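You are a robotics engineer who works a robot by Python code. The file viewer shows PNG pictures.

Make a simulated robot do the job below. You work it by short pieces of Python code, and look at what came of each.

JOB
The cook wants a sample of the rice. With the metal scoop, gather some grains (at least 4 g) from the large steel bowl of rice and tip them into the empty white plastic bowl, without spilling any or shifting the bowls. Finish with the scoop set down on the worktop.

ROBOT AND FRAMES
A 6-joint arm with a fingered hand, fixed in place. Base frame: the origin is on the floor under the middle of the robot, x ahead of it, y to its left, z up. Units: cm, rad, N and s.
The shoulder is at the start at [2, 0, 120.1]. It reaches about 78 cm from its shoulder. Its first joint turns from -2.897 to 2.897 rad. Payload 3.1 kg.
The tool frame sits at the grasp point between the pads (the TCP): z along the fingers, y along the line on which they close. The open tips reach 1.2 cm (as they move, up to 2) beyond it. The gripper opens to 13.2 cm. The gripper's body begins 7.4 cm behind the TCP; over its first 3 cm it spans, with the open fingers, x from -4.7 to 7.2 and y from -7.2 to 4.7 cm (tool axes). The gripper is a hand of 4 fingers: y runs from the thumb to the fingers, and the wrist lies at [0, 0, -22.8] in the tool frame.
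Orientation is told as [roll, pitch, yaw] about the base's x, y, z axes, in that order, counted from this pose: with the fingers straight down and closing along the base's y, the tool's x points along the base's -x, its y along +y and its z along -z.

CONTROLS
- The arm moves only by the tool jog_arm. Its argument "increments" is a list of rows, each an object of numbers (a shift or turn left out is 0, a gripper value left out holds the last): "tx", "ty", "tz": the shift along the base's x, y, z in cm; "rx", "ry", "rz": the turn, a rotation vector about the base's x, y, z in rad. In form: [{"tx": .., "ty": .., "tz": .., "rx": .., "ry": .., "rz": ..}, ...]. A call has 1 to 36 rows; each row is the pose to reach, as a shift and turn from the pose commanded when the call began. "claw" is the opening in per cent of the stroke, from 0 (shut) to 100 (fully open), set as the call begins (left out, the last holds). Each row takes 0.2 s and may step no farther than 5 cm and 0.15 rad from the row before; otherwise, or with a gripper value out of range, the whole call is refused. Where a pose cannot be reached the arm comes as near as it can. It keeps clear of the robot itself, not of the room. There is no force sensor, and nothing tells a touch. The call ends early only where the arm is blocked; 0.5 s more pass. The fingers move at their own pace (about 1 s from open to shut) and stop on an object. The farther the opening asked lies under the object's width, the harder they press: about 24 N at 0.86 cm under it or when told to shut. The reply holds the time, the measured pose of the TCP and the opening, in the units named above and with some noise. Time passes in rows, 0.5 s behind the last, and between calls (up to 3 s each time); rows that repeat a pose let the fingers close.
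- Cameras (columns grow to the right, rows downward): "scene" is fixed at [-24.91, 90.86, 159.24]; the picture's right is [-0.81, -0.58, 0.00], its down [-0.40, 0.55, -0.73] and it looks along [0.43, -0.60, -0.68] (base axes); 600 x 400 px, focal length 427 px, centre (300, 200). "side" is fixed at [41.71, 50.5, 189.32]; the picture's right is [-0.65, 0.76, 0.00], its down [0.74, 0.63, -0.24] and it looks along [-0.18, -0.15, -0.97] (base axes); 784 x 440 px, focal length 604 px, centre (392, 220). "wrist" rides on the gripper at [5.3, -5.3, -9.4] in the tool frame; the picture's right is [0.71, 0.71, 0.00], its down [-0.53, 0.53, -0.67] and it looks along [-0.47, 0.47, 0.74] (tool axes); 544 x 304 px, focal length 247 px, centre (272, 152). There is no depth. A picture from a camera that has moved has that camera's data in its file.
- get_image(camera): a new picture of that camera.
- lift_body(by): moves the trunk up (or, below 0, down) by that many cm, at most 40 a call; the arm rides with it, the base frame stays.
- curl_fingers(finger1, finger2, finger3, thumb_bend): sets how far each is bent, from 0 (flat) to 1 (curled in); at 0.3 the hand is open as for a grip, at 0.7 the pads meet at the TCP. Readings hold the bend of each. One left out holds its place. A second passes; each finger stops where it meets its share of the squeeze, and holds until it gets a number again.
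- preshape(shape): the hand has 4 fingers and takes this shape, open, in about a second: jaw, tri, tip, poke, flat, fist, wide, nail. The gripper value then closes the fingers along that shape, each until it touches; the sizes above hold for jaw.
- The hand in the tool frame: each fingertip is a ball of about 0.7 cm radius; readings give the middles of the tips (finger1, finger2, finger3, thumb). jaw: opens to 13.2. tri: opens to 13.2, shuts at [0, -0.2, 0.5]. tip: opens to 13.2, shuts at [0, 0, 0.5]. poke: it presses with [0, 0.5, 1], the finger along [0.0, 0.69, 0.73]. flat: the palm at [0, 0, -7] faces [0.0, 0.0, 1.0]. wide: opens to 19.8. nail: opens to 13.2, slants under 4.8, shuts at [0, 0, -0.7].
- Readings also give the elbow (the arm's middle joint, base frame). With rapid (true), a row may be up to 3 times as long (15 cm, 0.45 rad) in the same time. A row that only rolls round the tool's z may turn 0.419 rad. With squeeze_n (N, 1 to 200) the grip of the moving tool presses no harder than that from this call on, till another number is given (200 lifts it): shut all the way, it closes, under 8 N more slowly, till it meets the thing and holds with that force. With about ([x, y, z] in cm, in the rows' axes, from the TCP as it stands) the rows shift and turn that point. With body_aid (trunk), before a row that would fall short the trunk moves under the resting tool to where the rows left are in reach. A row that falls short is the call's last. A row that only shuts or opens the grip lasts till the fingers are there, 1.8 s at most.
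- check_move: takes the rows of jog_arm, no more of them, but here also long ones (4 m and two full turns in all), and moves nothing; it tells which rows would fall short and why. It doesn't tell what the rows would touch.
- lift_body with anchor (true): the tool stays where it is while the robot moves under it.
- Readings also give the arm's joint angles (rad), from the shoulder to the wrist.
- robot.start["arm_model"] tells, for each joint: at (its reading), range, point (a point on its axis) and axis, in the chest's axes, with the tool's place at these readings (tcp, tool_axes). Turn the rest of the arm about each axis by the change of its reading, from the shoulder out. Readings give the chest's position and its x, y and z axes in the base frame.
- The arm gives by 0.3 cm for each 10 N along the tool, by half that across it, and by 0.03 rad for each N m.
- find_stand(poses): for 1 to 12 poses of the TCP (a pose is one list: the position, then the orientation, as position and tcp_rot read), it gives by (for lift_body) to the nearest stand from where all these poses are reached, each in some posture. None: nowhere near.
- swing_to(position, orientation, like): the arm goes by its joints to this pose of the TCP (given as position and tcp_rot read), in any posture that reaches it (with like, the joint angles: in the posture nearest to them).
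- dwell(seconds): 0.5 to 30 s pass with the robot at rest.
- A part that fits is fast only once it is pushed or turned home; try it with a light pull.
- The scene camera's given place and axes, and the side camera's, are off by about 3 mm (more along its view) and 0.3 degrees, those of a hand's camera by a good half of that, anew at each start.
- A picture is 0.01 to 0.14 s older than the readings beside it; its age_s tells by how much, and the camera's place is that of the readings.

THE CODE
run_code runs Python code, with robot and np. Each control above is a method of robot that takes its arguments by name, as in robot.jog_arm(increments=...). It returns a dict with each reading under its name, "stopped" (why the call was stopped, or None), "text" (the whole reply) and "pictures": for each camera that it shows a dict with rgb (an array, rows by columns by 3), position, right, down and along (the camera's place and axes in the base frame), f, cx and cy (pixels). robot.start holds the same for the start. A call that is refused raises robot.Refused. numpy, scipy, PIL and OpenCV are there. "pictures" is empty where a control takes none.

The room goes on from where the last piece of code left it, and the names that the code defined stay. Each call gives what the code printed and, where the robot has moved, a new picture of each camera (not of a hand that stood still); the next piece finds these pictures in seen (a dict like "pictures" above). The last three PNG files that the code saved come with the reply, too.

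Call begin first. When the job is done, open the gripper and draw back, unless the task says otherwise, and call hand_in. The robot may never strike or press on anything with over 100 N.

Request:
begin()

```text
The code runs in /workdir/runs/start0.
time_s: 0.0
position: [-0.06, 41.31, 110.81]
tcp_rot: [-0.001, 0.002, -0.001]
grip_width: 13.19
shape: jaw
bend: [0.3, 0.3, 0.3, 0.3]
fingertips: [[7.24, -0.05, 0.51], [0.0, 7.14, 0.54], [-7.22, 0.08, 0.47], [-0.02, -7.24, 0.55]]
joint angles: [-1.621, 0.473, 0.0, 1.567, 0.0, 1.1, 0.051]
elbow: [1.16, 15.66, 143.03]
trunk travel left (down, up): [-32.5, 6.1]
chest position: [0.08, 0.25, 120.0]
chest axes: [[1.0, 0.0, -0.0001], [0.0, 1.0, -0.0018], [0.0001, 0.0018, 1.0]]
at 0 s; pictures: scene, wrist, side
```

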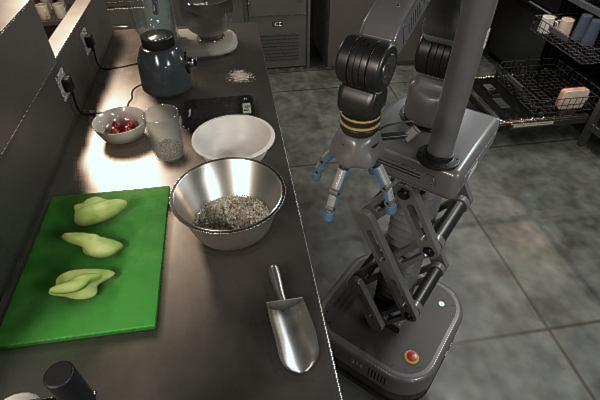

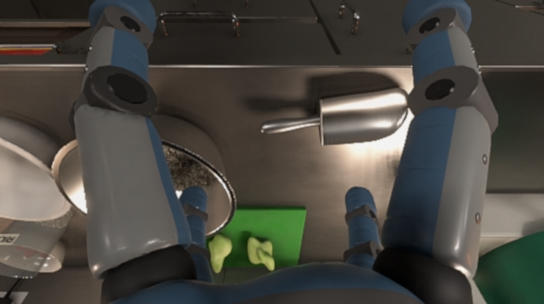

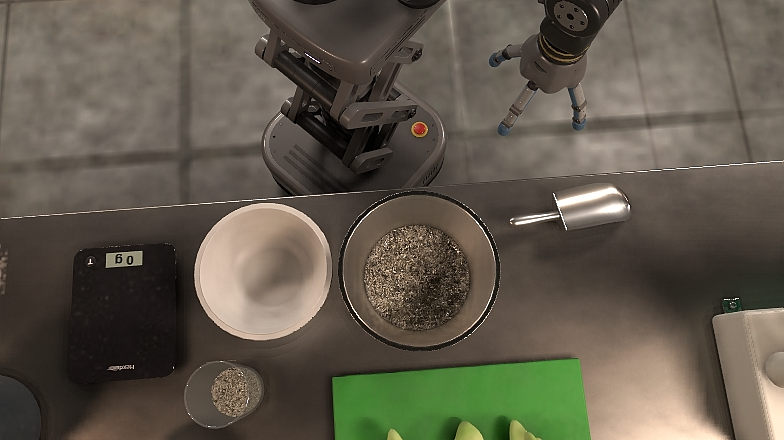

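```python
import json
from PIL import Image
s=robot.start
for k,v in s.items():
    if k!='pictures': print(k, v)
for c,p in s['pictures'].items():
    print(c,{k:v for k,v in p.items() if k!='rgb'})
def save(p,name,box=None,sc=2):
    im=Image.fromarray(np.asarray(p['rgb']).astype('uint8'))
    if box: im=im.crop(box)
    im=im.resize((int(im.width*sc),int(im.height*sc)),Image.LANCZOS); im.save(name)
P=s['pictures']
save(P['side'],'a.png',(180,150,660,380),3)
save(P['scene'],'b.png',(150,100,400,400),4)
save(P['wrist'],'c.png',None,2.5)
```

```text
stopped None
text time_s: 0.0
position: [-0.06, 41.31, 110.81]
tcp_rot: [-0.001, 0.002, -0.001]
grip_width: 13.19
shape: jaw
bend: [0.3, 0.3, 0.3, 0.3]
fingertips: [[7.24, -0.05, 0.51], [0.0, 7.14, 0.54], [-7.22, 0.08, 0.47], [-0.02, -7.24, 0.55]]
joint angles: [-1.621, 0.473, 0.0, 1.567, 0.0, 1.1, 0.051]
elbow: [1.16, 15.66, 143.03]
trunk travel left (down, up): [-32.5, 6.1]
chest position: [0.08, 0.25, 120.0]
chest axes: [[1.0, 0.0, -0.0001], [0.0, 1.0, -0.0018], [0.0001, 0.0018, 1.0]]
time_s 0.0
position [-0.06, 41.31, 110.81]
tcp_rot [-0.001, 0.002, -0.001]
grip_width 13.19
shape jaw
bend [0.3, 0.3, 0.3, 0.3]
fingertips [[7.24, -0.05, 0.51], [0.0, 7.14, 0.54], [-7.22, 0.08, 0.47], [-0.02, -7.24, 0.55]]
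joint angles [-1.621, 0.473, 0.0, 1.567, 0.0, 1.1, 0.051]
elbow [1.16, 15.66, 143.03]
trunk travel left (down, up) [-32.5, 6.1]
chest position [0.08, 0.25, 120.0]
chest axes [[1.0, 0.0, -0.0001], [0.0, 1.0, -0.0018], [0.0001, 0.0018, 1.0]]
arm_model {'at': [-1.62106, 0.47368, 0.0, 1.56678, 0.0, 1.10043, 0.05009], 'range': [[-2.86234, 2.86234], [-1.46608, 2.05949], [0.0, 0.0], [0.03491, 2.56563], [-2.86234, 2.86234], [-2.00713, 2.00713], [-3.00197, 3.00197]], 'point': [[1.99, -0.19, -15.04], [1.99, -0.22, 0.07], [1.8, 3.52, 7.41], [1.21, 15.24, 23.01], [0.75, 24.46, 22.11], [-0.07, 40.85, 13.82], [-0.07, 40.87, 6.82]], 'axis': [[0.0001, 0.0018, -1.0], [-0.9987, -0.0502, -0.0001], [0.0, 0.0, 0.0], [-0.9987, -0.0502, -0.0001], [-0.0448, 0.8915, -0.4509], [-0.9987, -0.0502, -0.0001], [0.0, 0.0027, -1.0]], 'slides': [False, False, False, False, False, False, False], 'tcp': [-0.07, 40.91, -8.97], 'tool_axes': [[-1.0, -0.0002, 0.0], [-0.0002, 1.0, 0.0027], [0.0, 0.0027, -1.0]]}
scene {'position': array([-24.91,  90.86, 159.24]), 'right': array([-0.813 , -0.5823,  0.    ]), 'down': array([-0.396 ,  0.5528, -0.7332]), 'along': array([ 0.427 , -0.5961, -0.68  ]), 'f': 427.3, 'cx': 300.0, 'cy': 200.0, 'age_s': 0.122}
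wrist {'position': array([ -5.5 ,  35.93, 120.25]), 'right': array([-7.071e-01,  7.071e-01,  2.000e-04]), 'down': array([0.5261, 0.526 , 0.6682]), 'along': array([ 0.4724,  0.4726, -0.744 ]), 'f': 246.7, 'cx': 272.0, 'cy': 152.0, 'age_s': 0.132}
side {'position': array([ 41.71,  50.5 , 189.32]), 'right': array([-0.6514,  0.7587,  0.    ]), 'down': array([ 0.7373,  0.6331, -0.2357]), 'along': array([-0.1789, -0.1536, -0.9718]), 'f': 604.4, 'cx': 392.0, 'cy': 220.0, 'age_s': 0.141}
at 0 s; pictures: a.png, b.png, c.png
```

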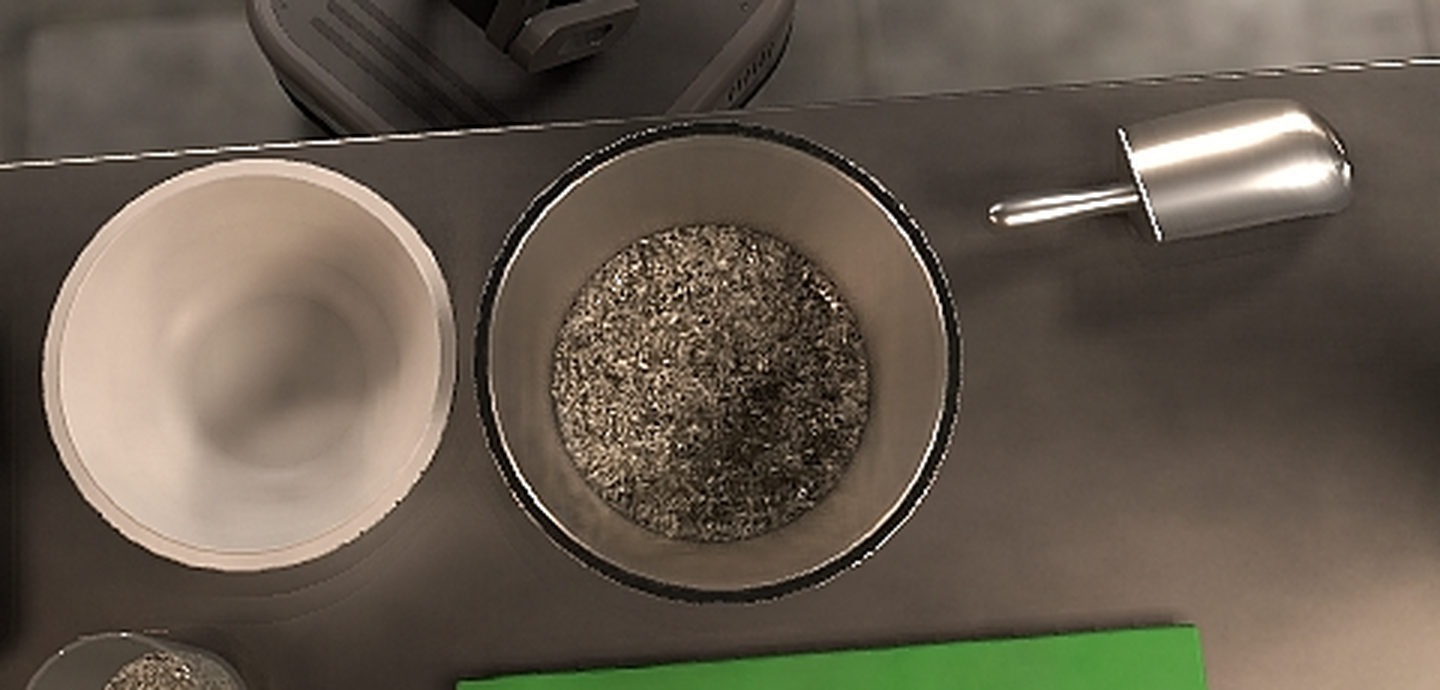

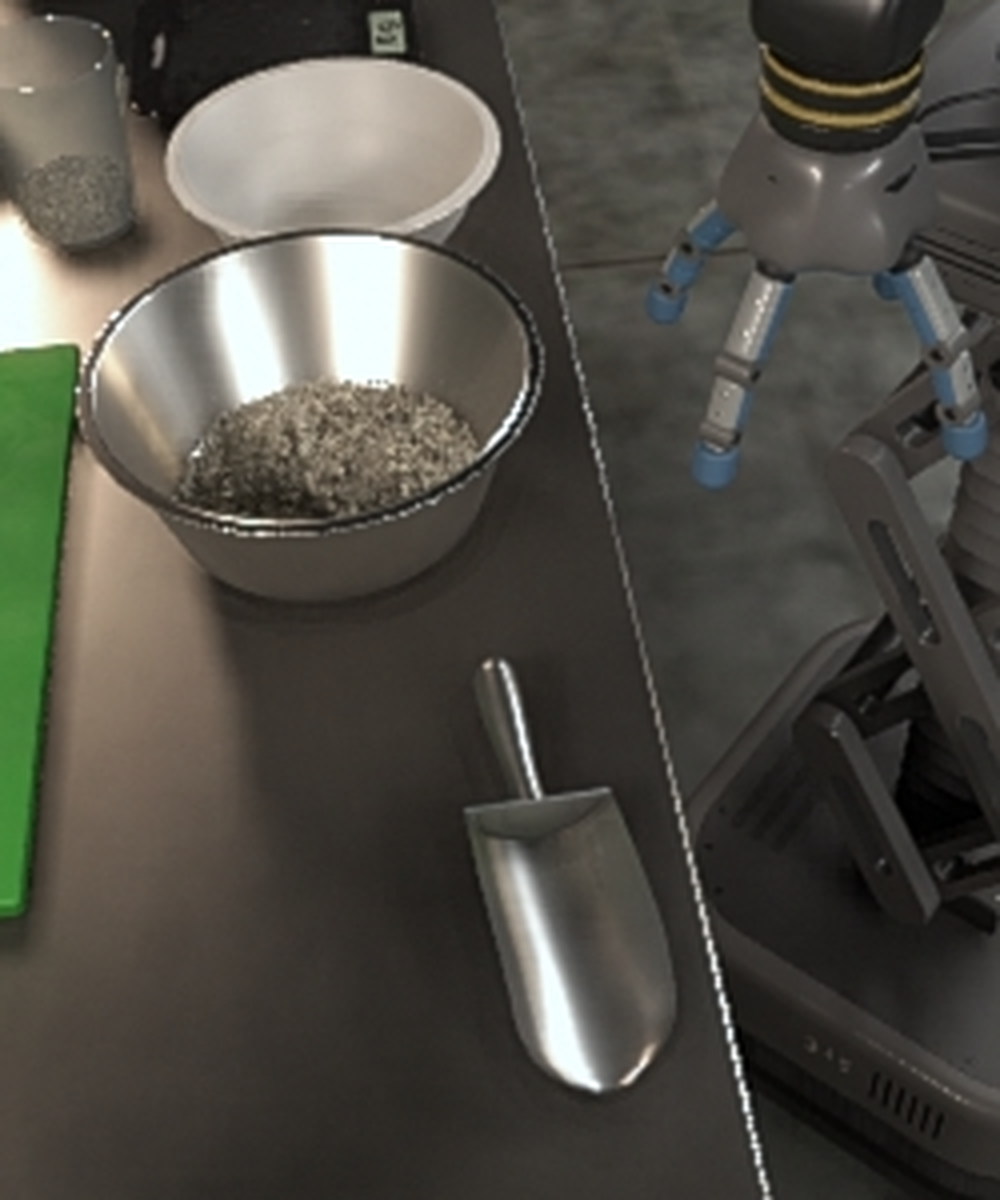

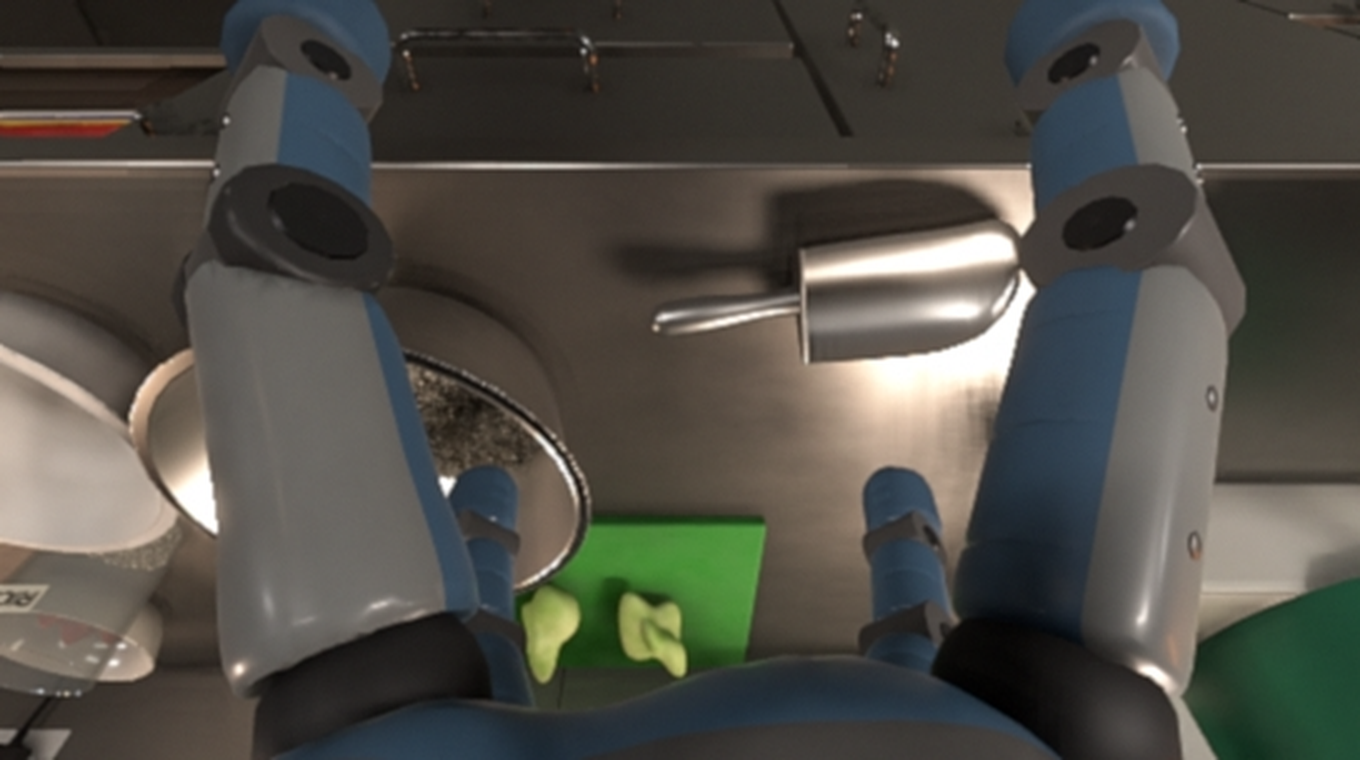

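```python
from scipy.optimize import least_squares
from scipy.spatial.transform import Rotation as Rot
np.set_printoptions(precision=2,suppress=True,linewidth=150)
def ray(p,u,v):
    d=np.array(p['along'])+np.array(p['right'])*(u-p['cx'])/p['f']+np.array(p['down'])*(v-p['cy'])/p['f']
    return np.array(p['position'],float),d/np.linalg.norm(d)
def proj(p,X):
    X=np.atleast_2d(X)-np.array(p['position']); z=X@np.array(p['along'])
    return np.c_[p['cx']+p['f']*(X@np.array(p['right']))/z,p['cy']+p['f']*(X@np.array(p['down']))/z]
def tri(obs):
    A=np.zeros((3,3));b=np.zeros(3)
    for p,u,v in obs:
        o,d=ray(p,u,v);M=np.eye(3)-np.outer(d,d);A+=M;b+=M@o
    X=np.linalg.solve(A,b)
    return X,[np.round(proj(p,X)[0]-[u,v],1).tolist() for p,u,v in obs]
def onz(p,u,v,z):
    o,d=ray(p,u,v);return o+d*(z-o[2])/d[2]
S,C,W=P['side'],P['scene'],P['wrist']
print('hend',tri([(S,510,221.3),(C,273,265),(W,262,128.8)]))
print('c1',tri([(S,553.3,193),(C,302.5,297.3),(W,321.2,100)]))
print('c2',tri([(S,566.7,230),(C,266.3,302.5),(W,323.2,144.8)]))
print('tip',tri([(S,630.7,206.7),(C,300,373)]))
print('hroot',tri([(S,559.5,214.5),(C,283.5,299),(W,320,120.5)]))
print('board',tri([(S,579,358.5),(C,156,328),(W,305.6,207.6)]))
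print('board2',tri([(S,332.5,377),(C,169.5,186.5)]))
def fitcirc(obs,x0):
    def r(x):
        out=[]
        for p,pts in obs:
            for u,v in pts:
                X=onz(p,u,v,x[2]); out.append(np.hypot(X[0]-x[0],X[1]-x[1])-x[3])
        return out
    o=least_squares(r,x0);return o.x,np.array(o.fun)
a=lambda L:[(180+u/3,150+v/3) for u,v in L]
b=lambda L:[(150+u/4,100+v/4) for u,v in L]
print('steel',fitcirc([(S,a([(475,365),(963,365),(715,122),(715,603),(545,192),(890,535)])),(C,b([(78,400),(543,360),(330,230),(300,535),(150,288),(480,470)]))],[25,35,100,12]))
print('white',fitcirc([(S,a([(43,370),(456,355),(255,158),(245,572)])),(C,b([(166,165),(502,145),(340,57),(220,232)]))],[40,20,100,10]))
print('rice',fitcirc([(S,a([(552,385),(870,385),(710,224),(710,542)])),(C,b([(340,381),(200,450),(470,430),(250,400)]))],[25,35,95,8]))
```

```text
hend (array([10.92, 50.1 , 91.2 ]), [[0.3, -0.3], [0.2, 0.5], [-0.9, 0.5]])
c1 (array([ 1.98, 52.62, 90.69]), [[0.6, -0.7], [-0.4, 0.3], [-1.1, 0.0]])
c2 (array([ 6.15, 58.15, 92.02]), [[0.8, -0.6], [-0.1, 0.4], [-1.4, 0.2]])
tip (array([-5.53, 64.11, 88.63]), [[-0.3, -1.1], [-1.0, 0.4]])
hroot (array([ 4.35, 55.35, 90.85]), [[-0.9, -2.0], [-0.1, 1.9], [-1.3, 2.2]])
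board (array([20.88, 72.59, 88.61]), [[-0.4, -0.9], [-0.8, 0.2], [-0.0, 0.0]])
board2 (array([49.11, 44.15, 88.63]), [[-0.3, -1.0], [-0.6, 0.1]])
steel (array([27.78, 44.1 , 97.81, 12.33]), array([ 0.09,  0.1 , -0.11,  0.16, -0.03,  0.12, -0.1 ,  0.21,  0.01, -0.16, -0.19, -0.1 ]))
white (array([43.51, 25.41, 95.52, 10.86]), array([-0.14, -0.05, -0.21,  0.27, -0.23,  0.25,  0.1 ,  0.  ]))
rice (array([ 28.72,  44.26, 100.48,   8.19]), array([-0.23, -0.29, -1.28,  0.67, -2.83,  1.68,  4.59, -2.3 ]))
at 0 s; pictures: none, as the robot has not moved
```

```python
R0=np.diag([-1.,1,-1])
def Rof(rpy): return Rot.from_euler('xyz',rpy).as_matrix()@R0
def rpyof(R): return Rot.from_matrix(R@R0.T).as_euler('xyz')
def Rz(a): return Rot.from_rotvec([0,0,a]).as_matrix()
cmd={'p':np.array([-0.0,41.3,110.85]),'R':Rof([0,0,0])}
last={}
def rows_for(poses):
    rows=[]
    for p,R in poses:
        d=p-cmd['p']; rv=Rot.from_matrix(R@cmd['R'].T).as_rotvec()
        rows.append(dict(tx=float(d[0]),ty=float(d[1]),tz=float(d[2]),rx=float(rv[0]),ry=float(rv[1]),rz=float(rv[2])))
    return rows
def interp(p0,Ra,p1,Rb,ds=2.5,da=0.1,smooth=True):
    rv=Rot.from_matrix(Rb@Ra.T).as_rotvec()
    n=max(np.linalg.norm(p1-p0)/ds,np.linalg.norm(rv)/da)
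    n=max(1,int(np.ceil(n*(1.5 if smooth else 1))))
    out=[]
    for i in range(1,n+1):
        t=i/n
        if smooth: t=t*t*(3-2*t)
        out.append((p0+(p1-p0)*t,Rot.from_rotvec(rv*t).as_matrix()@Ra))
    return out
def show(r):
    global last
    last=r
    print('t',r['time_s'],'pos',r['position'],'rot',r['tcp_rot'],'w',r['grip_width'],'stopped',r['stopped'])
    print('   q',r['joint angles'],'err',np.array(r['position'])-cmd['p'],np.round(Rot.from_matrix(Rof(r['tcp_rot'])@cmd['R'].T).as_rotvec(),3).tolist())
def follow(poses,**kw):
    for i in range(0,len(poses),36):
        ch=poses[i:i+36]
        r=robot.jog_arm(increments=rows_for(ch),**kw)
        cmd['p'],cmd['R']=ch[-1][0].copy(),ch[-1][1].copy()
        show(r)
        if r['stopped']:
            print(r['text']); cmd['p']=np.array(r['position']);cmd['R']=Rof(r['tcp_rot']); break
    return r
def goto(p,R=None,ds=3,da=0.12,**kw):
    if R is None: R=cmd['R']
    return follow(interp(cmd['p'],cmd['R'],np.array(p,float),R,ds,da),**kw)
def pic(c):
    return robot.get_image(camera=c)['pictures'][c]
Rg=Rof([0,0,np.radians(94.5)])
print(robot.check_move(increments=rows_for([(np.array([7,53.3,106.]),Rg),(np.array([7,53.3,91.]),Rg)]))['text'])
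r=goto([5,55,107],Rg)
print(r['text'])
W1=pic('wrist'); save(W1,'a.png',None,2.5)
```

```text
every row is in reach
fingertips at the last pose, as now bent (base frame): [[7.5, 46.0, 90.6], [-0.2, 52.6, 90.6], [6.4, 60.4, 90.6], [14.2, 53.8, 90.6]]
t 4.3 pos [4.65, 54.12, 107.19] rot [-0.003, 0.001, 1.556] w 13.19 stopped None
   q [-1.524, 1.285, 0.0, 0.206, -0.003, 1.649, -1.602] err [-0.35 -0.88  0.19] [-0.001, -0.003, -0.093]
time_s: 4.3
position: [4.65, 54.12, 107.19]
tcp_rot: [-0.003, 0.001, 1.556]
grip_width: 13.19
shape: jaw
bend: [0.3, 0.3, 0.3, 0.3]
fingertips: [[7.24, -0.05, 0.51], [0.0, 7.14, 0.54], [-7.22, 0.08, 0.47], [-0.02, -7.24, 0.55]]
joint angles: [-1.524, 1.285, 0.0, 0.206, -0.003, 1.649, -1.602]
elbow: [3.39, 27.47, 124.63]
out of reach, approached as far as the arm can: row 19 (row 19: the arm is stretched; short by 0.6 cm and 0.052 rad)
joints allow a turn about the tool's z of: [4.538, -1.396]
trunk travel left (down, up): [-32.5, 6.1]
chest position: [0.03, 0.34, 120.12]
chest axes: [[1.0, 0.0, -0.0002], [0.0, 1.0, -0.0022], [0.0002, 0.0022, 1.0]]
at 4 s; pictures: scene, wrist, side, a.png
```

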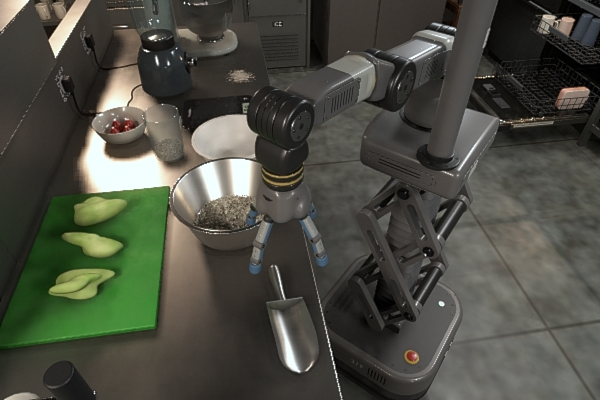

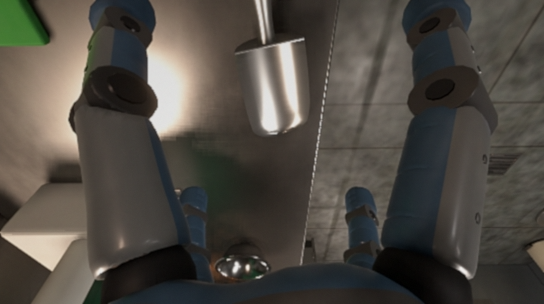

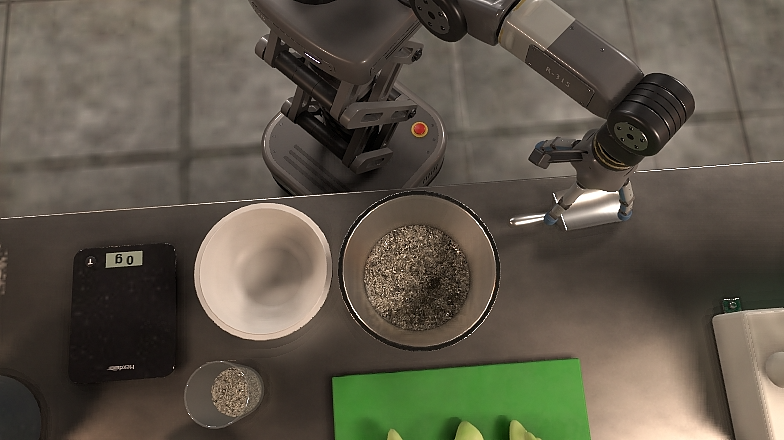

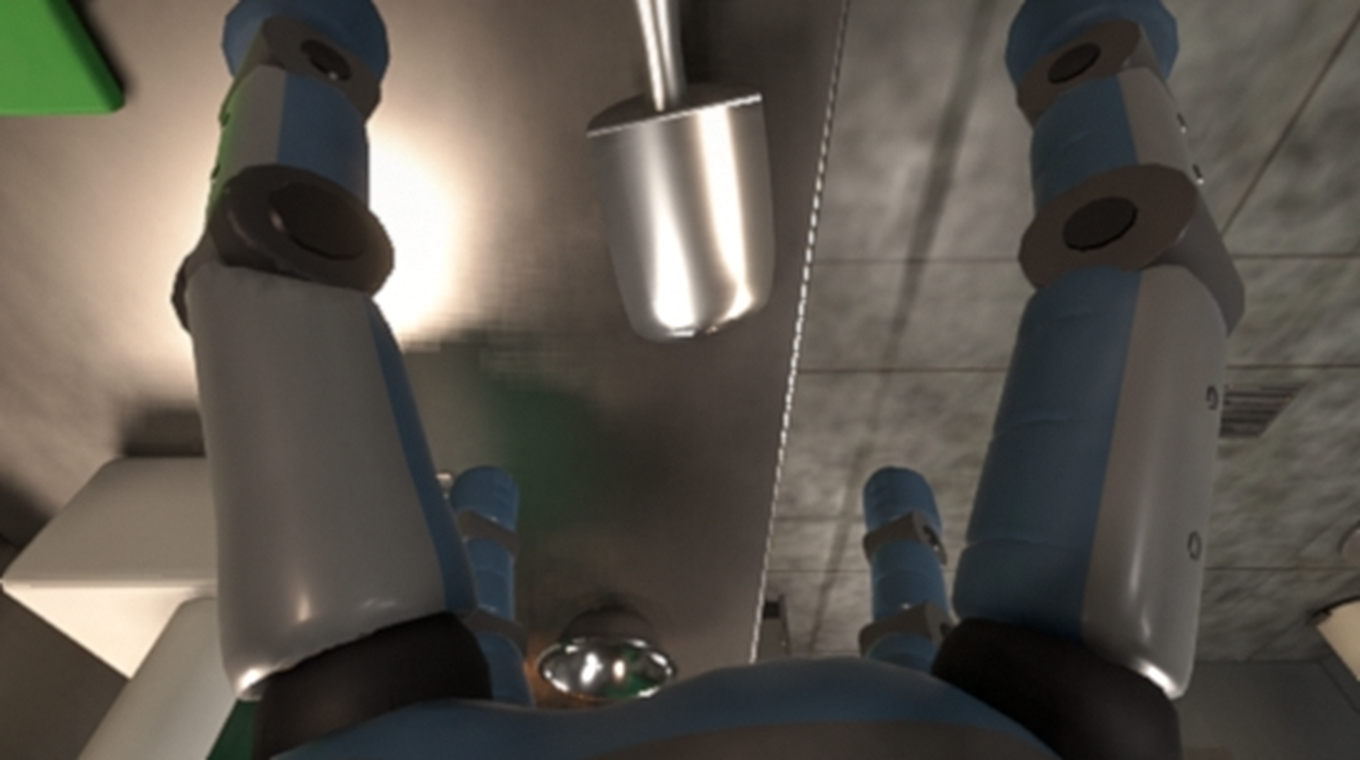

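```python
def follow(poses,**kw):
    for i in range(0,len(poses),36):
        ch=poses[i:i+36]
        r=robot.jog_arm(increments=rows_for(ch),**kw)
        cmd['p'],cmd['R']=ch[-1][0].copy(),ch[-1][1].copy()
        show(r)
        if r['stopped'] or 'out of reach' in r['text'] or 'short' in r['text']:
            print(r['text']); cmd['p']=np.array(r['position']);cmd['R']=Rof(r['tcp_rot']); break
    return r
r=robot.jog_arm(increments=[{'tx':0}]); show(r)
cmd['p']=np.array(r['position']);cmd['R']=Rof(r['tcp_rot'])
r=goto([14,47,103],Rg)
W2=pic('wrist'); save(W2,'a.png',(150,0,400,200),5)
r=goto([10.5,50.5,99],Rg)
W3=pic('wrist'); save(W3,'b.png',(150,0,400,220),5)
print(W3['position'],W3['along'],W3['right'])
```

```text
t 4.8 pos [4.65, 54.14, 107.21] rot [-0.003, 0.001, 1.554] w 13.19 stopped None
   q [-1.524, 1.285, 0.0, 0.208, -0.003, 1.649, -1.602] err [-0.35 -0.86  0.21] [-0.001, -0.003, -0.095]
t 7.2 pos [14.03, 46.94, 103.12] rot [0.004, 0.002, 1.653] w 13.19 stopped None
   q [-1.318, 0.845, 0.0, 1.216, 0.003, 1.08, -1.906] err [ 0.03 -0.06  0.12] [-0.002, 0.004, 0.004]
t 8.4 pos [10.31, 50.23, 99.0] rot [0.003, 0.001, 1.649] w 13.19 stopped None
   q [-1.405, 1.03, 0.0, 1.021, 0.002, 1.093, -1.819] err [-0.19 -0.27  0.  ] [-0.001, 0.003, -0.0]
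[ 16.02  45.46 108.4 ] [-0.51  0.43 -0.74] [-0.65 -0.76  0.  ]
at 8 s; pictures: scene, wrist, side, a.png, b.png
```

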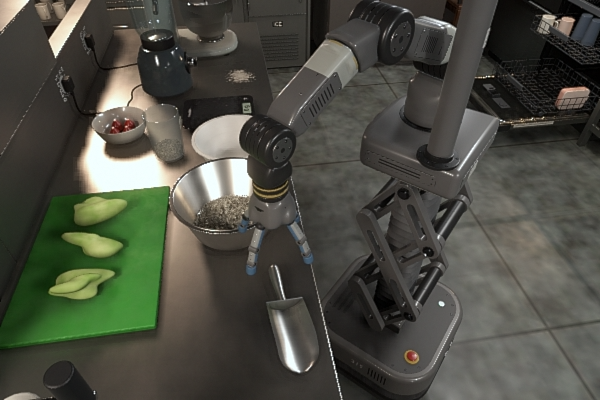

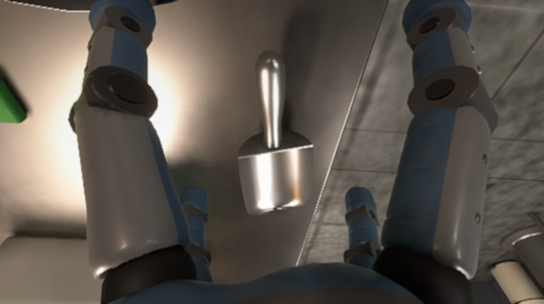

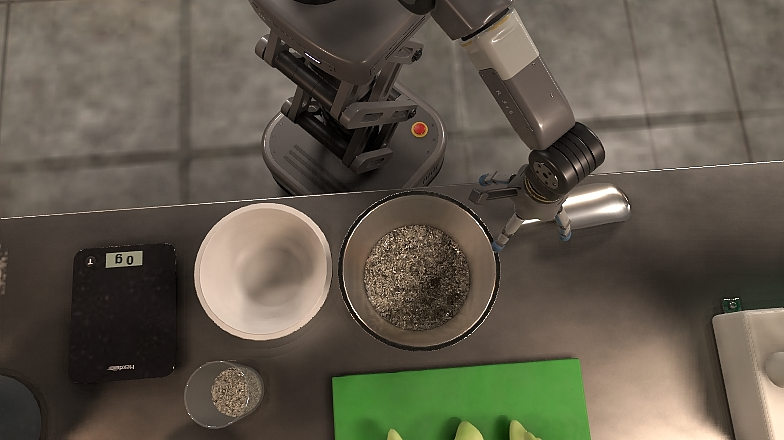

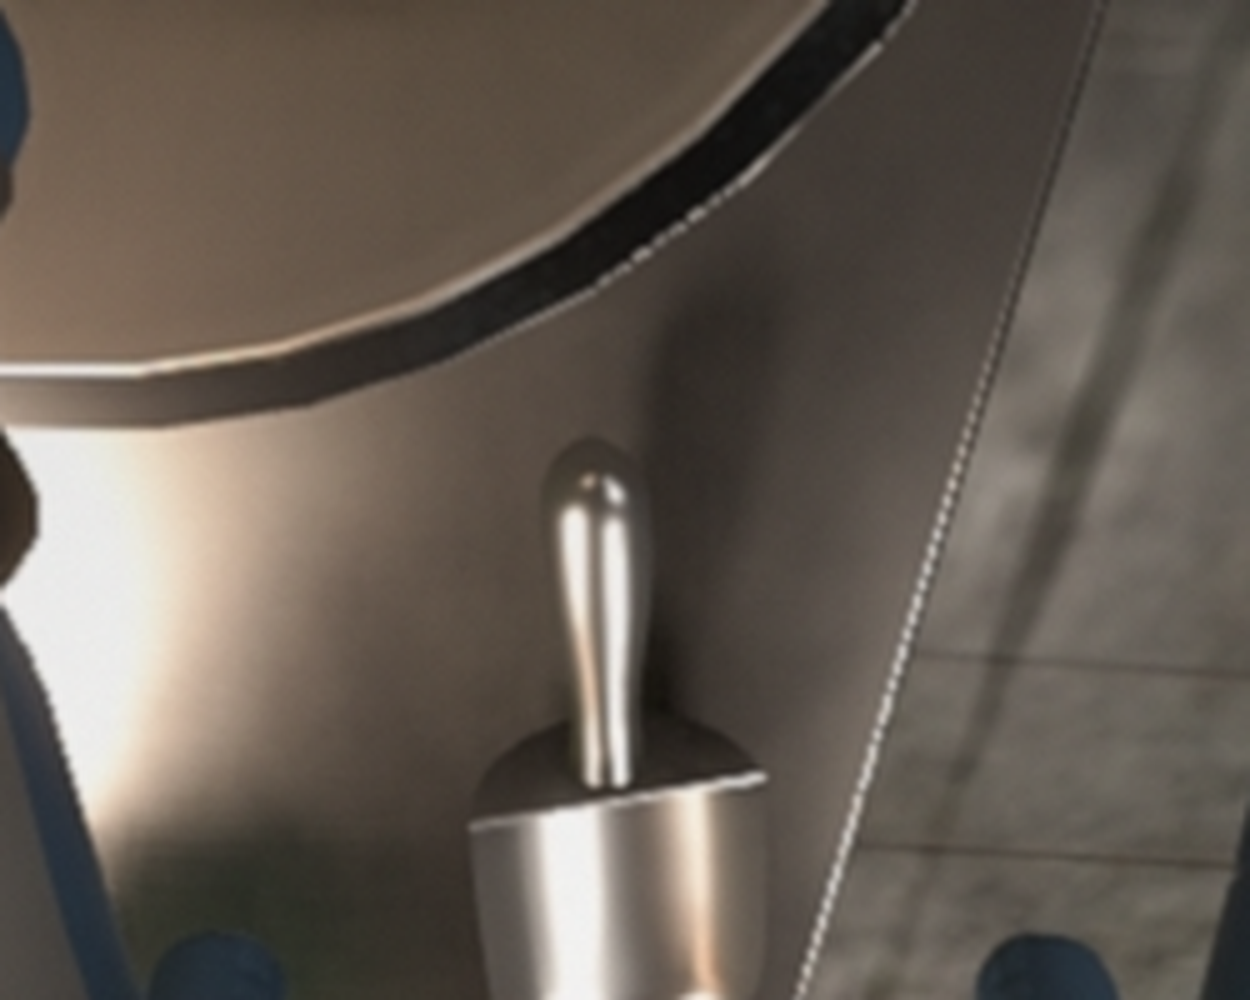

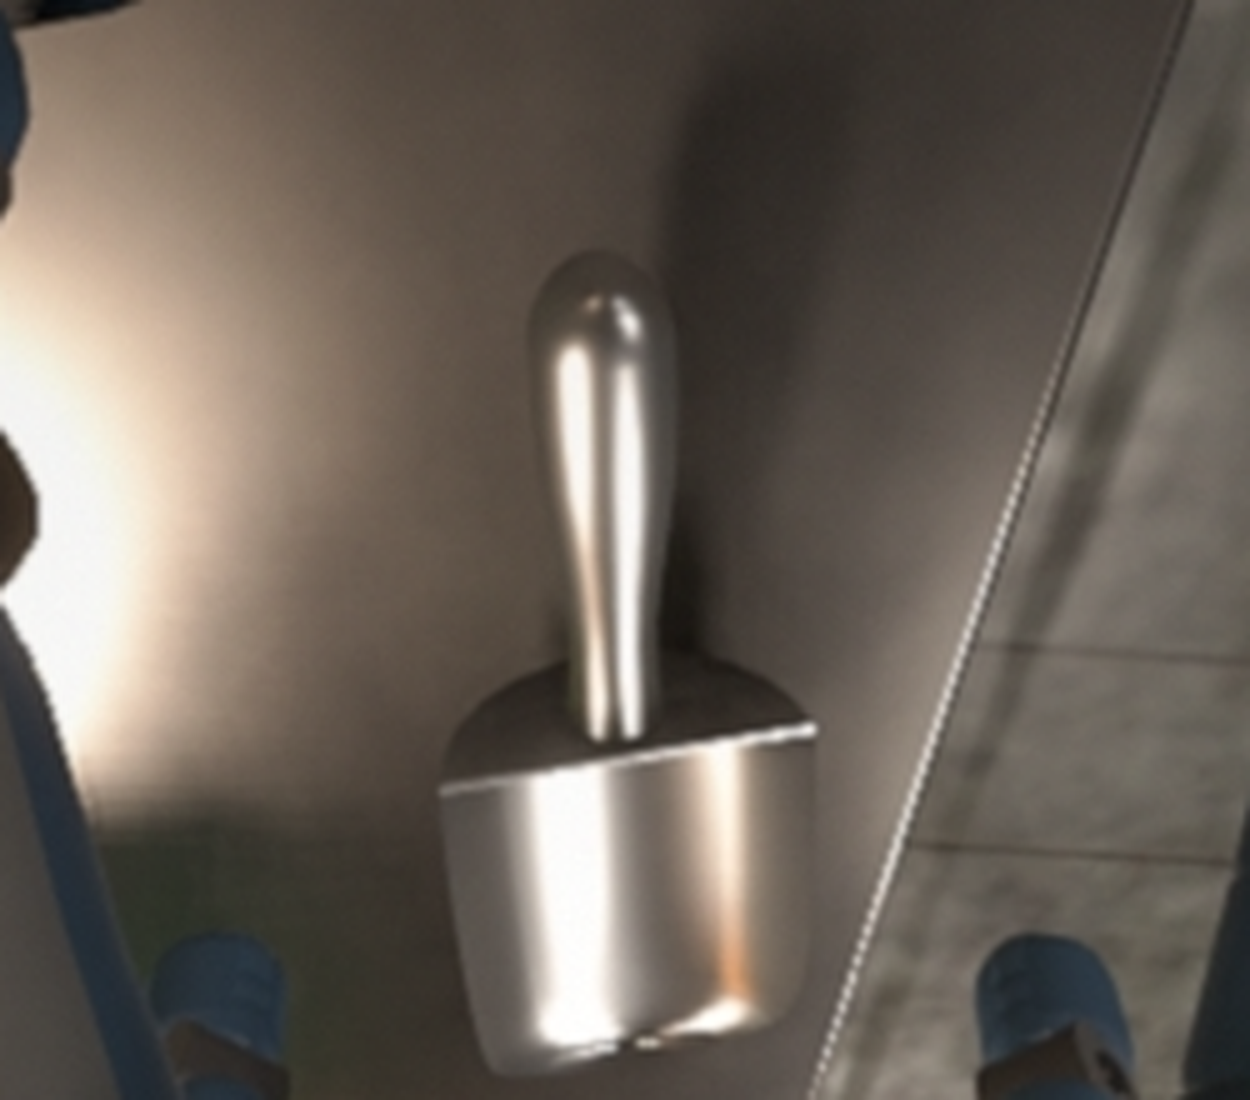

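```python
f5=lambda p,u,v:(p,150+u/5,v/5)
c1=tri([(S,553.3,193),(C,302.5,297.3),(W,321.2,100),(W1,762/2.5,97/2.5),f5(W2,768,776),f5(W3,817,728)]);print('c1',c1)
c2=tri([(S,566.7,230),(C,266.3,302.5),(W,323.2,144.8),(W1,587/2.5,134/2.5),f5(W2,470,828),f5(W3,440,795)]);print('c2',c2)
print('c1w',tri([(W,321.2,100),(W1,762/2.5,97/2.5),f5(W2,768,776),f5(W3,817,728)]))
print('c2w',tri([(W,323.2,144.8),(W1,587/2.5,134/2.5),f5(W2,470,828),f5(W3,440,795)]))
print('ball',tri([f5(W2,597,495),f5(W3,603,328),(W,268.5,127.5)]))
print('root',tri([f5(W2,607,762),f5(W3,614,705),(W,320,120.5),(W1,668/2.5,97/2.5)]))
r=goto([12,49,108],Rg)
r=goto([30,41,109],Rg)
W4=pic('wrist'); save(W4,'a.png',None,2.5)
```

```text
c1 (array([ 1.93, 52.42, 90.57]), [[-0.4, -1.5], [0.5, 0.0], [-1.9, -1.6], [-1.2, 0.7], [-1.8, 1.5], [-1.9, 0.3]])
c2 (array([ 6.15, 58.02, 91.87]), [[-0.0, -0.8], [0.4, 0.4], [-2.1, -0.9], [-0.9, 1.8], [-0.4, 1.2], [-1.2, -0.4]])
c1w (array([ 1.9 , 52.33, 90.65]), [[-2.0, -1.9], [-0.2, 0.5], [-0.9, 1.7], [-0.8, 0.6]])
c2w (array([ 6.09, 58.03, 91.83]), [[-1.8, -1.3], [-0.4, 2.1], [-0.1, 1.3], [-0.7, -0.3]])
ball (array([10.31, 50.55, 90.44]), [[-1.1, 2.1], [-1.9, 2.1], [-2.3, -1.9]])
root (array([ 4.36, 55.26, 89.97]), [[-0.3, 0.9], [-0.6, 0.9], [-2.6, -1.7], [-0.6, 2.4]])
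t 9.8 pos [11.95, 48.92, 108.01] rot [0.002, -0.001, 1.654] w 13.19 stopped None
   q [-1.368, 0.85, 0.0, 1.019, 0.003, 1.272, -1.855] err [-0.05 -0.08  0.01] [0.001, 0.002, 0.005]
t 12.3 pos [30.01, 40.81, 109.15] rot [0.002, 0.001, 1.652] w 13.19 stopped None
   q [-0.967, 0.827, 0.0, 1.021, 0.003, 1.295, -2.257] err [ 0.01 -0.19  0.15] [-0.001, 0.002, 0.003]
at 12 s; pictures: scene, wrist, side, a.png
```

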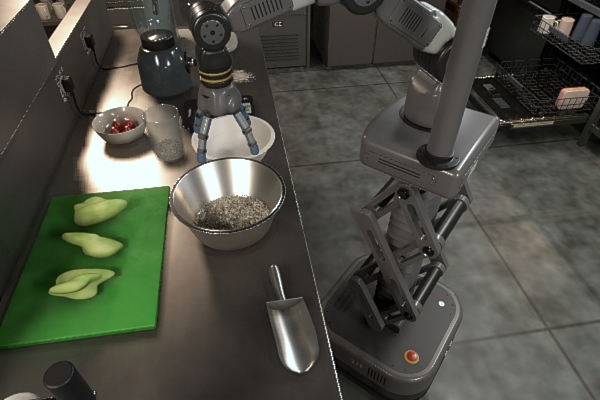

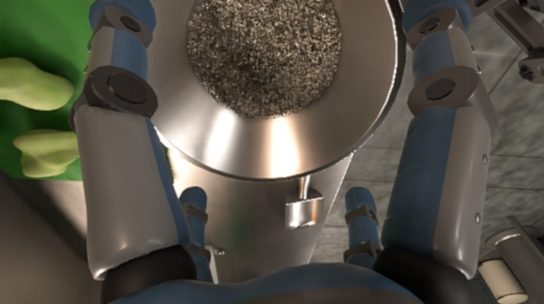

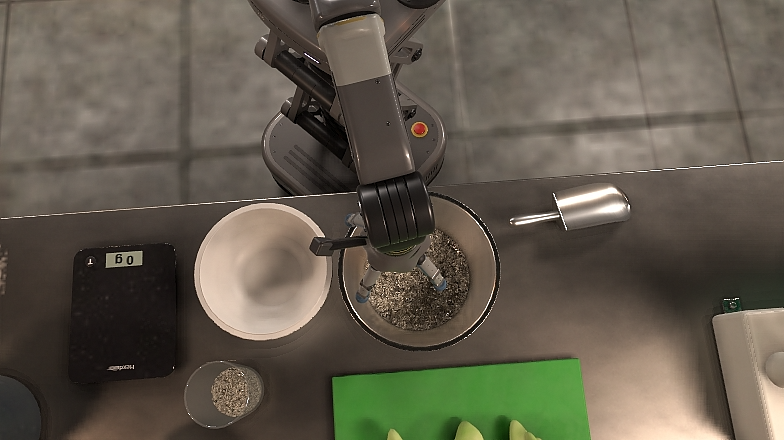

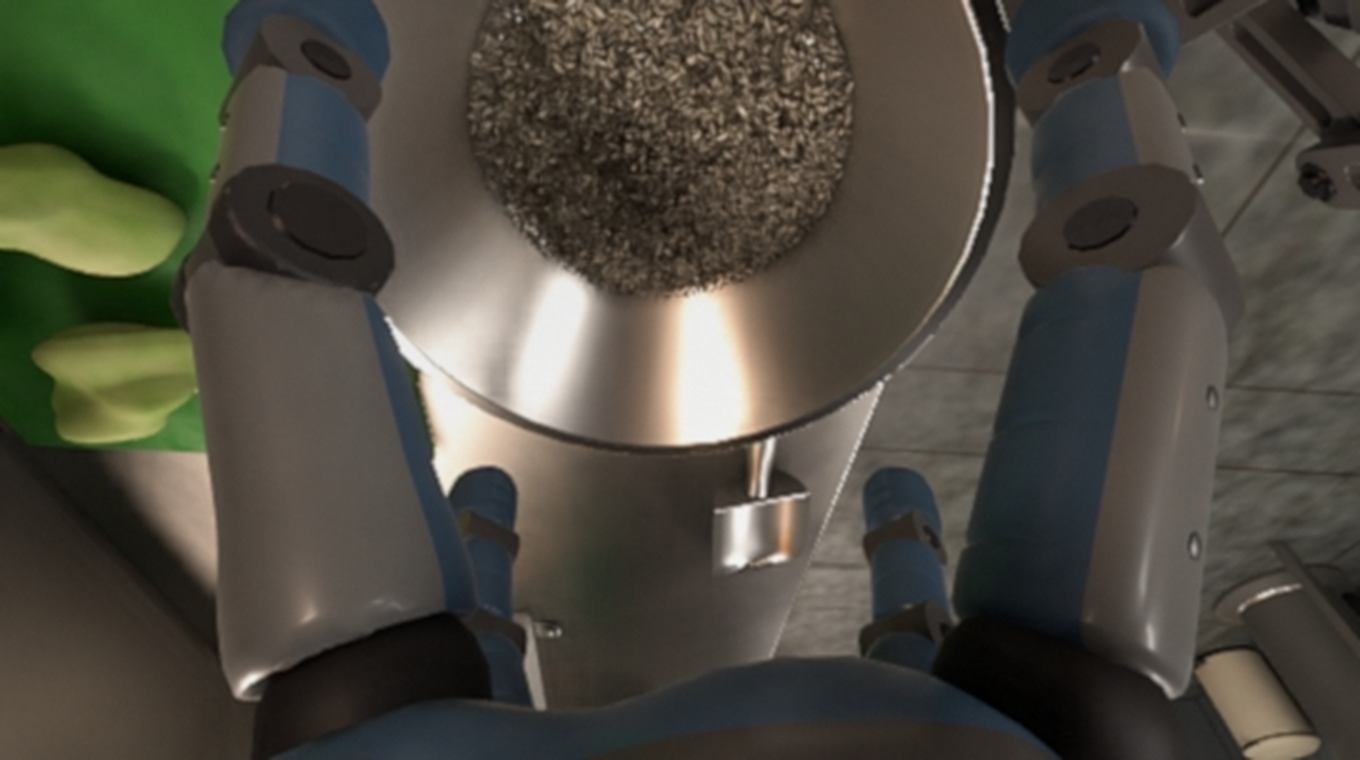

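```python
r=goto([33,38.3,105],Rg); W5=pic('wrist')
r=goto([31,36,105],Rg); W6=pic('wrist')
r=goto([35,40.6,105],Rg); W7=pic('wrist')
r=goto([36.5,35.3,105],Rg); W8=pic('wrist')
save(W5,'a.png',None,2.5); save(W8,'b.png',None,2.5)
import cv2
from scipy import ndimage as ndi
def gray(p): return cv2.cvtColor(np.asarray(p['rgb']).astype('uint8'),cv2.COLOR_RGB2GRAY).astype(np.float32)
def ortho(p,X,Y,Z,img=None):
    uv=proj(p,np.c_[X.ravel(),Y.ravel(),(Z+0*X).ravel()]).astype(np.float32)
    return cv2.remap(gray(p) if img is None else img,uv[:,0].reshape(X.shape)-0.5,uv[:,1].reshape(X.shape)-0.5,cv2.INTER_LINEAR)
def sweep(views,cx,cy,zs,half=9,st=0.08,sg=7):
    X,Y=np.meshgrid(np.arange(cx-half,cx+half,st),np.arange(cy-half,cy+half,st))
    sc=[]
    for z in zs:
        I=[ortho(p,X,Y,z) for p in views]
        I=[ndi.gaussian_filter(i,0.8)-ndi.gaussian_filter(i,4) for i in I]
        I=[i/np.sqrt(ndi.gaussian_filter(i*i,sg)+1) for i in I]
        s=0;n=0
        for a_ in range(len(I)):
            for b_ in range(a_):
                s=s+ndi.gaussian_filter(I[a_]*I[b_],sg);n+=1
        sc.append(s/n)
    sc=np.array(sc);return X,Y,zs[sc.argmax(0)],sc.max(0)
zs=np.arange(86,96,0.1)
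X,Y,Z,Q=sweep([W6,W7],27.8,44.1,zs)
np.set_printoptions(precision=1)
print(X[0,12::14]);
for i in range(12,len(Y),14): print(round(Y[i,0],1),np.where(Q[i,12::14]>0.4,Z[i,12::14],0))
X,Y,Z,Q=sweep([W5,W8],27.8,44.1,zs)
for i in range(12,len(Y),14): print(round(Y[i,0],1),np.where(Q[i,12::14]>0.4,Z[i,12::14],0))
np.set_printoptions(precision=2)
```

```text
t 13.2 pos [32.93, 38.16, 105.04] rot [0.006, 0.0, 1.652] w 13.19 stopped None
   q [-0.887, 0.85, 0.0, 1.134, 0.003, 1.159, -2.339] err [-0.07 -0.14  0.04] [-0.0, 0.006, 0.003]
t 14.0 pos [31.0, 35.84, 104.89] rot [0.004, 0.0, 1.652] w 13.19 stopped None
   q [-0.888, 0.728, 0.0, 1.365, 0.003, 1.049, -2.337] err [ 0.   -0.16 -0.11] [-0.0, 0.004, 0.003]
t 15.2 pos [35.18, 40.4, 104.91] rot [0.004, 0.0, 1.65] w 13.19 stopped None
   q [-0.881, 1.018, 0.0, 0.822, 0.002, 1.304, -2.342] err [ 0.18 -0.2  -0.09] [-0.0, 0.004, 0.001]
t 16.1 pos [36.51, 35.14, 104.9] rot [0.003, 0.002, 1.653] w 13.19 stopped None
   q [-0.792, 0.853, 0.0, 1.134, 0.003, 1.155, -2.433] err [ 0.01 -0.16 -0.1 ] [-0.002, 0.003, 0.004]
[19.8 20.9 22.  23.1 24.2 25.4 26.5 27.6 28.7 29.8 31.  32.1 33.2 34.3 35.4 36.6]
36.1 [ 0.   0.   0.  89.9 90.1  0.  89.8 90.  89.9 89.8 89.9 89.9  0.   0.  93.8  0. ]
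37.2 [ 0.   0.  90.  90.  90.1 90.  89.9 89.9 89.9 90.  89.9 90.  89.8 89.8 90.   0. ]
38.3 [ 0.  89.9 90.2  0.  89.9 89.9 89.9 90.1 90.  89.9 89.9 90.1 89.9 89.9  0.   0. ]
39.4 [ 0.   0.  90.   0.  89.8 89.7 89.8 89.8 89.8 89.8 89.8 90.  89.9 89.9  0.   0. ]
40.5 [90.3 90.6 90.2  0.   0.  89.8 89.7 89.9 89.9 89.9  0.   0.  90.1 90.  89.8  0. ]
41.7 [90.2  0.  90.   0.   0.  89.8 89.8 90.   0.   0.   0.   0.  89.9 89.8 89.8  0. ]
42.8 [90.2  0.  95.9  0.   0.  89.9  0.  89.9 90.2 89.8 89.7 89.8 89.7 89.8 89.9  0. ]
43.9 [93.8 95.4 95.8 95.9 95.5 95.9  0.   0.  89.9  0.  89.6 89.7  0.  89.6 89.7 89.6]
45.0 [ 0.   0.  95.9 93.6 94.7 95.6  0.  89.8  0.   0.   0.  89.9  0.   0.   0.   0. ]
46.1 [ 0.  91.2 92.1 93.1 94.3  0.   0.   0.   0.   0.   0.  89.8  0.   0.   0.   0. ]
47.3 [89.5 90.3 91.8 89.7 90.  95.9 95.9 90.  88.9  0.   0.  89.6  0.  89.9  0.   0. ]
48.4 [ 0.   0.   0.  89.7 94.9 95.9 95.9  0.   0.   0.   0.   0.   0.  90.   0.   0. ]
49.5 [ 0.   0.   0.  93.3 94.6  0.  93.9 95.9  0.  90.   0.   0.   0.   0.   0.   0. ]
50.6 [ 0.  86.  92.2 93.1 90.1  0.  93.  95.5  0.   0.   0.  94.1  0.   0.   0.   0. ]
51.7 [ 0.   0.  91.9 92.8  0.  89.4 92.7 93.1 89.7 94.7  0.   0.   0.   0.   0.   0. ]
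52.9 [95.8  0.  86.5 88.2 88.4 88.9 88.5 89.3 89.2 94.1 92.8  0.   0.   0.   0.   0. ]
36.1 [ 0.   0.   0.   0.  89.6 89.9 89.5 89.8 89.7 90.1  0.   0.   0.   0.   0.   0. ]
37.2 [ 0.   0.  89.8 90.   0.   0.  89.6 89.5 89.6 89.9  0.   0.   0.   0.   0.   0. ]
38.3 [ 0.  89.6 89.8 90.   0.  89.7 89.8 89.7  0.  89.5 89.8 90.1  0.   0.   0.   0. ]
39.4 [89.3 89.9  0.   0.  89.7 89.9 89.7 89.5  0.  89.5 89.8 89.9  0.   0.   0.   0. ]
40.5 [ 0.  89.6 90.  90.4  0.  89.6 89.7 90.  89.8 90.1 90.1 89.8 89.9  0.   0.  92.2]
41.7 [ 0.  89.6 89.9  0.  89.2 89.7 89.6 89.7 89.5 89.6 89.8 89.9 89.8 89.9  0.   0. ]
42.8 [ 0.   0.  95.8 95.9  0.  89.8 89.2 89.8  0.  89.8 89.9 90.1 89.9 89.9  0.   0. ]
43.9 [93.2 94.3 95.2 95.9 95.9  0.   0.  90.  89.8 89.6 89.6  0.  89.6 89.6  0.   0. ]
45.0 [93.  93.7 94.5  0.   0.   0.   0.  89.4 89.6  0.   0.   0.  90.  89.7  0.   0. ]
46.1 [90.2 90.7 91.2  0.  95.7 95.9 95.9  0.  89.9 91.3  0.  90.1 90.5 89.4  0.  90. ]
47.3 [89.5 90.2 90.9 94.4 95.7 95.9 95.9 90.  89.5 89.6  0.  89.5 89.9 89.5 90.   0. ]
48.4 [89.1 89.9 90.5 94.5 95.  95.5  0.  89.5  0.   0.   0.   0.  95.9 89.7 89.4  0. ]
49.5 [88.9 91.6 93.3 93.6 94.3 95.1  0.  86.7 95.9  0.  89.8 95.6 95.5 89.8 95.9  0. ]
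50.6 [90.3 92.2 91.6 93.  95.9 90.6 90.7 95.6  0.  94.2 90.1 94.6 89.7 95.9 95.5  0. ]
51.7 [92.4 90.2 90.7 94.7 89.5 89.9 89.3 89.7 90.4 93.6 93.5 93.4 95.9 94.9 94.2  0. ]
52.9 [88.7 90.1 89.3 89.2 88.8 89.  88.7 89.1 89.5 92.4 92.9 91.6 95.6 93.8 93.2  0. ]
at 16 s; pictures: scene, wrist, side, a.png, b.png
```

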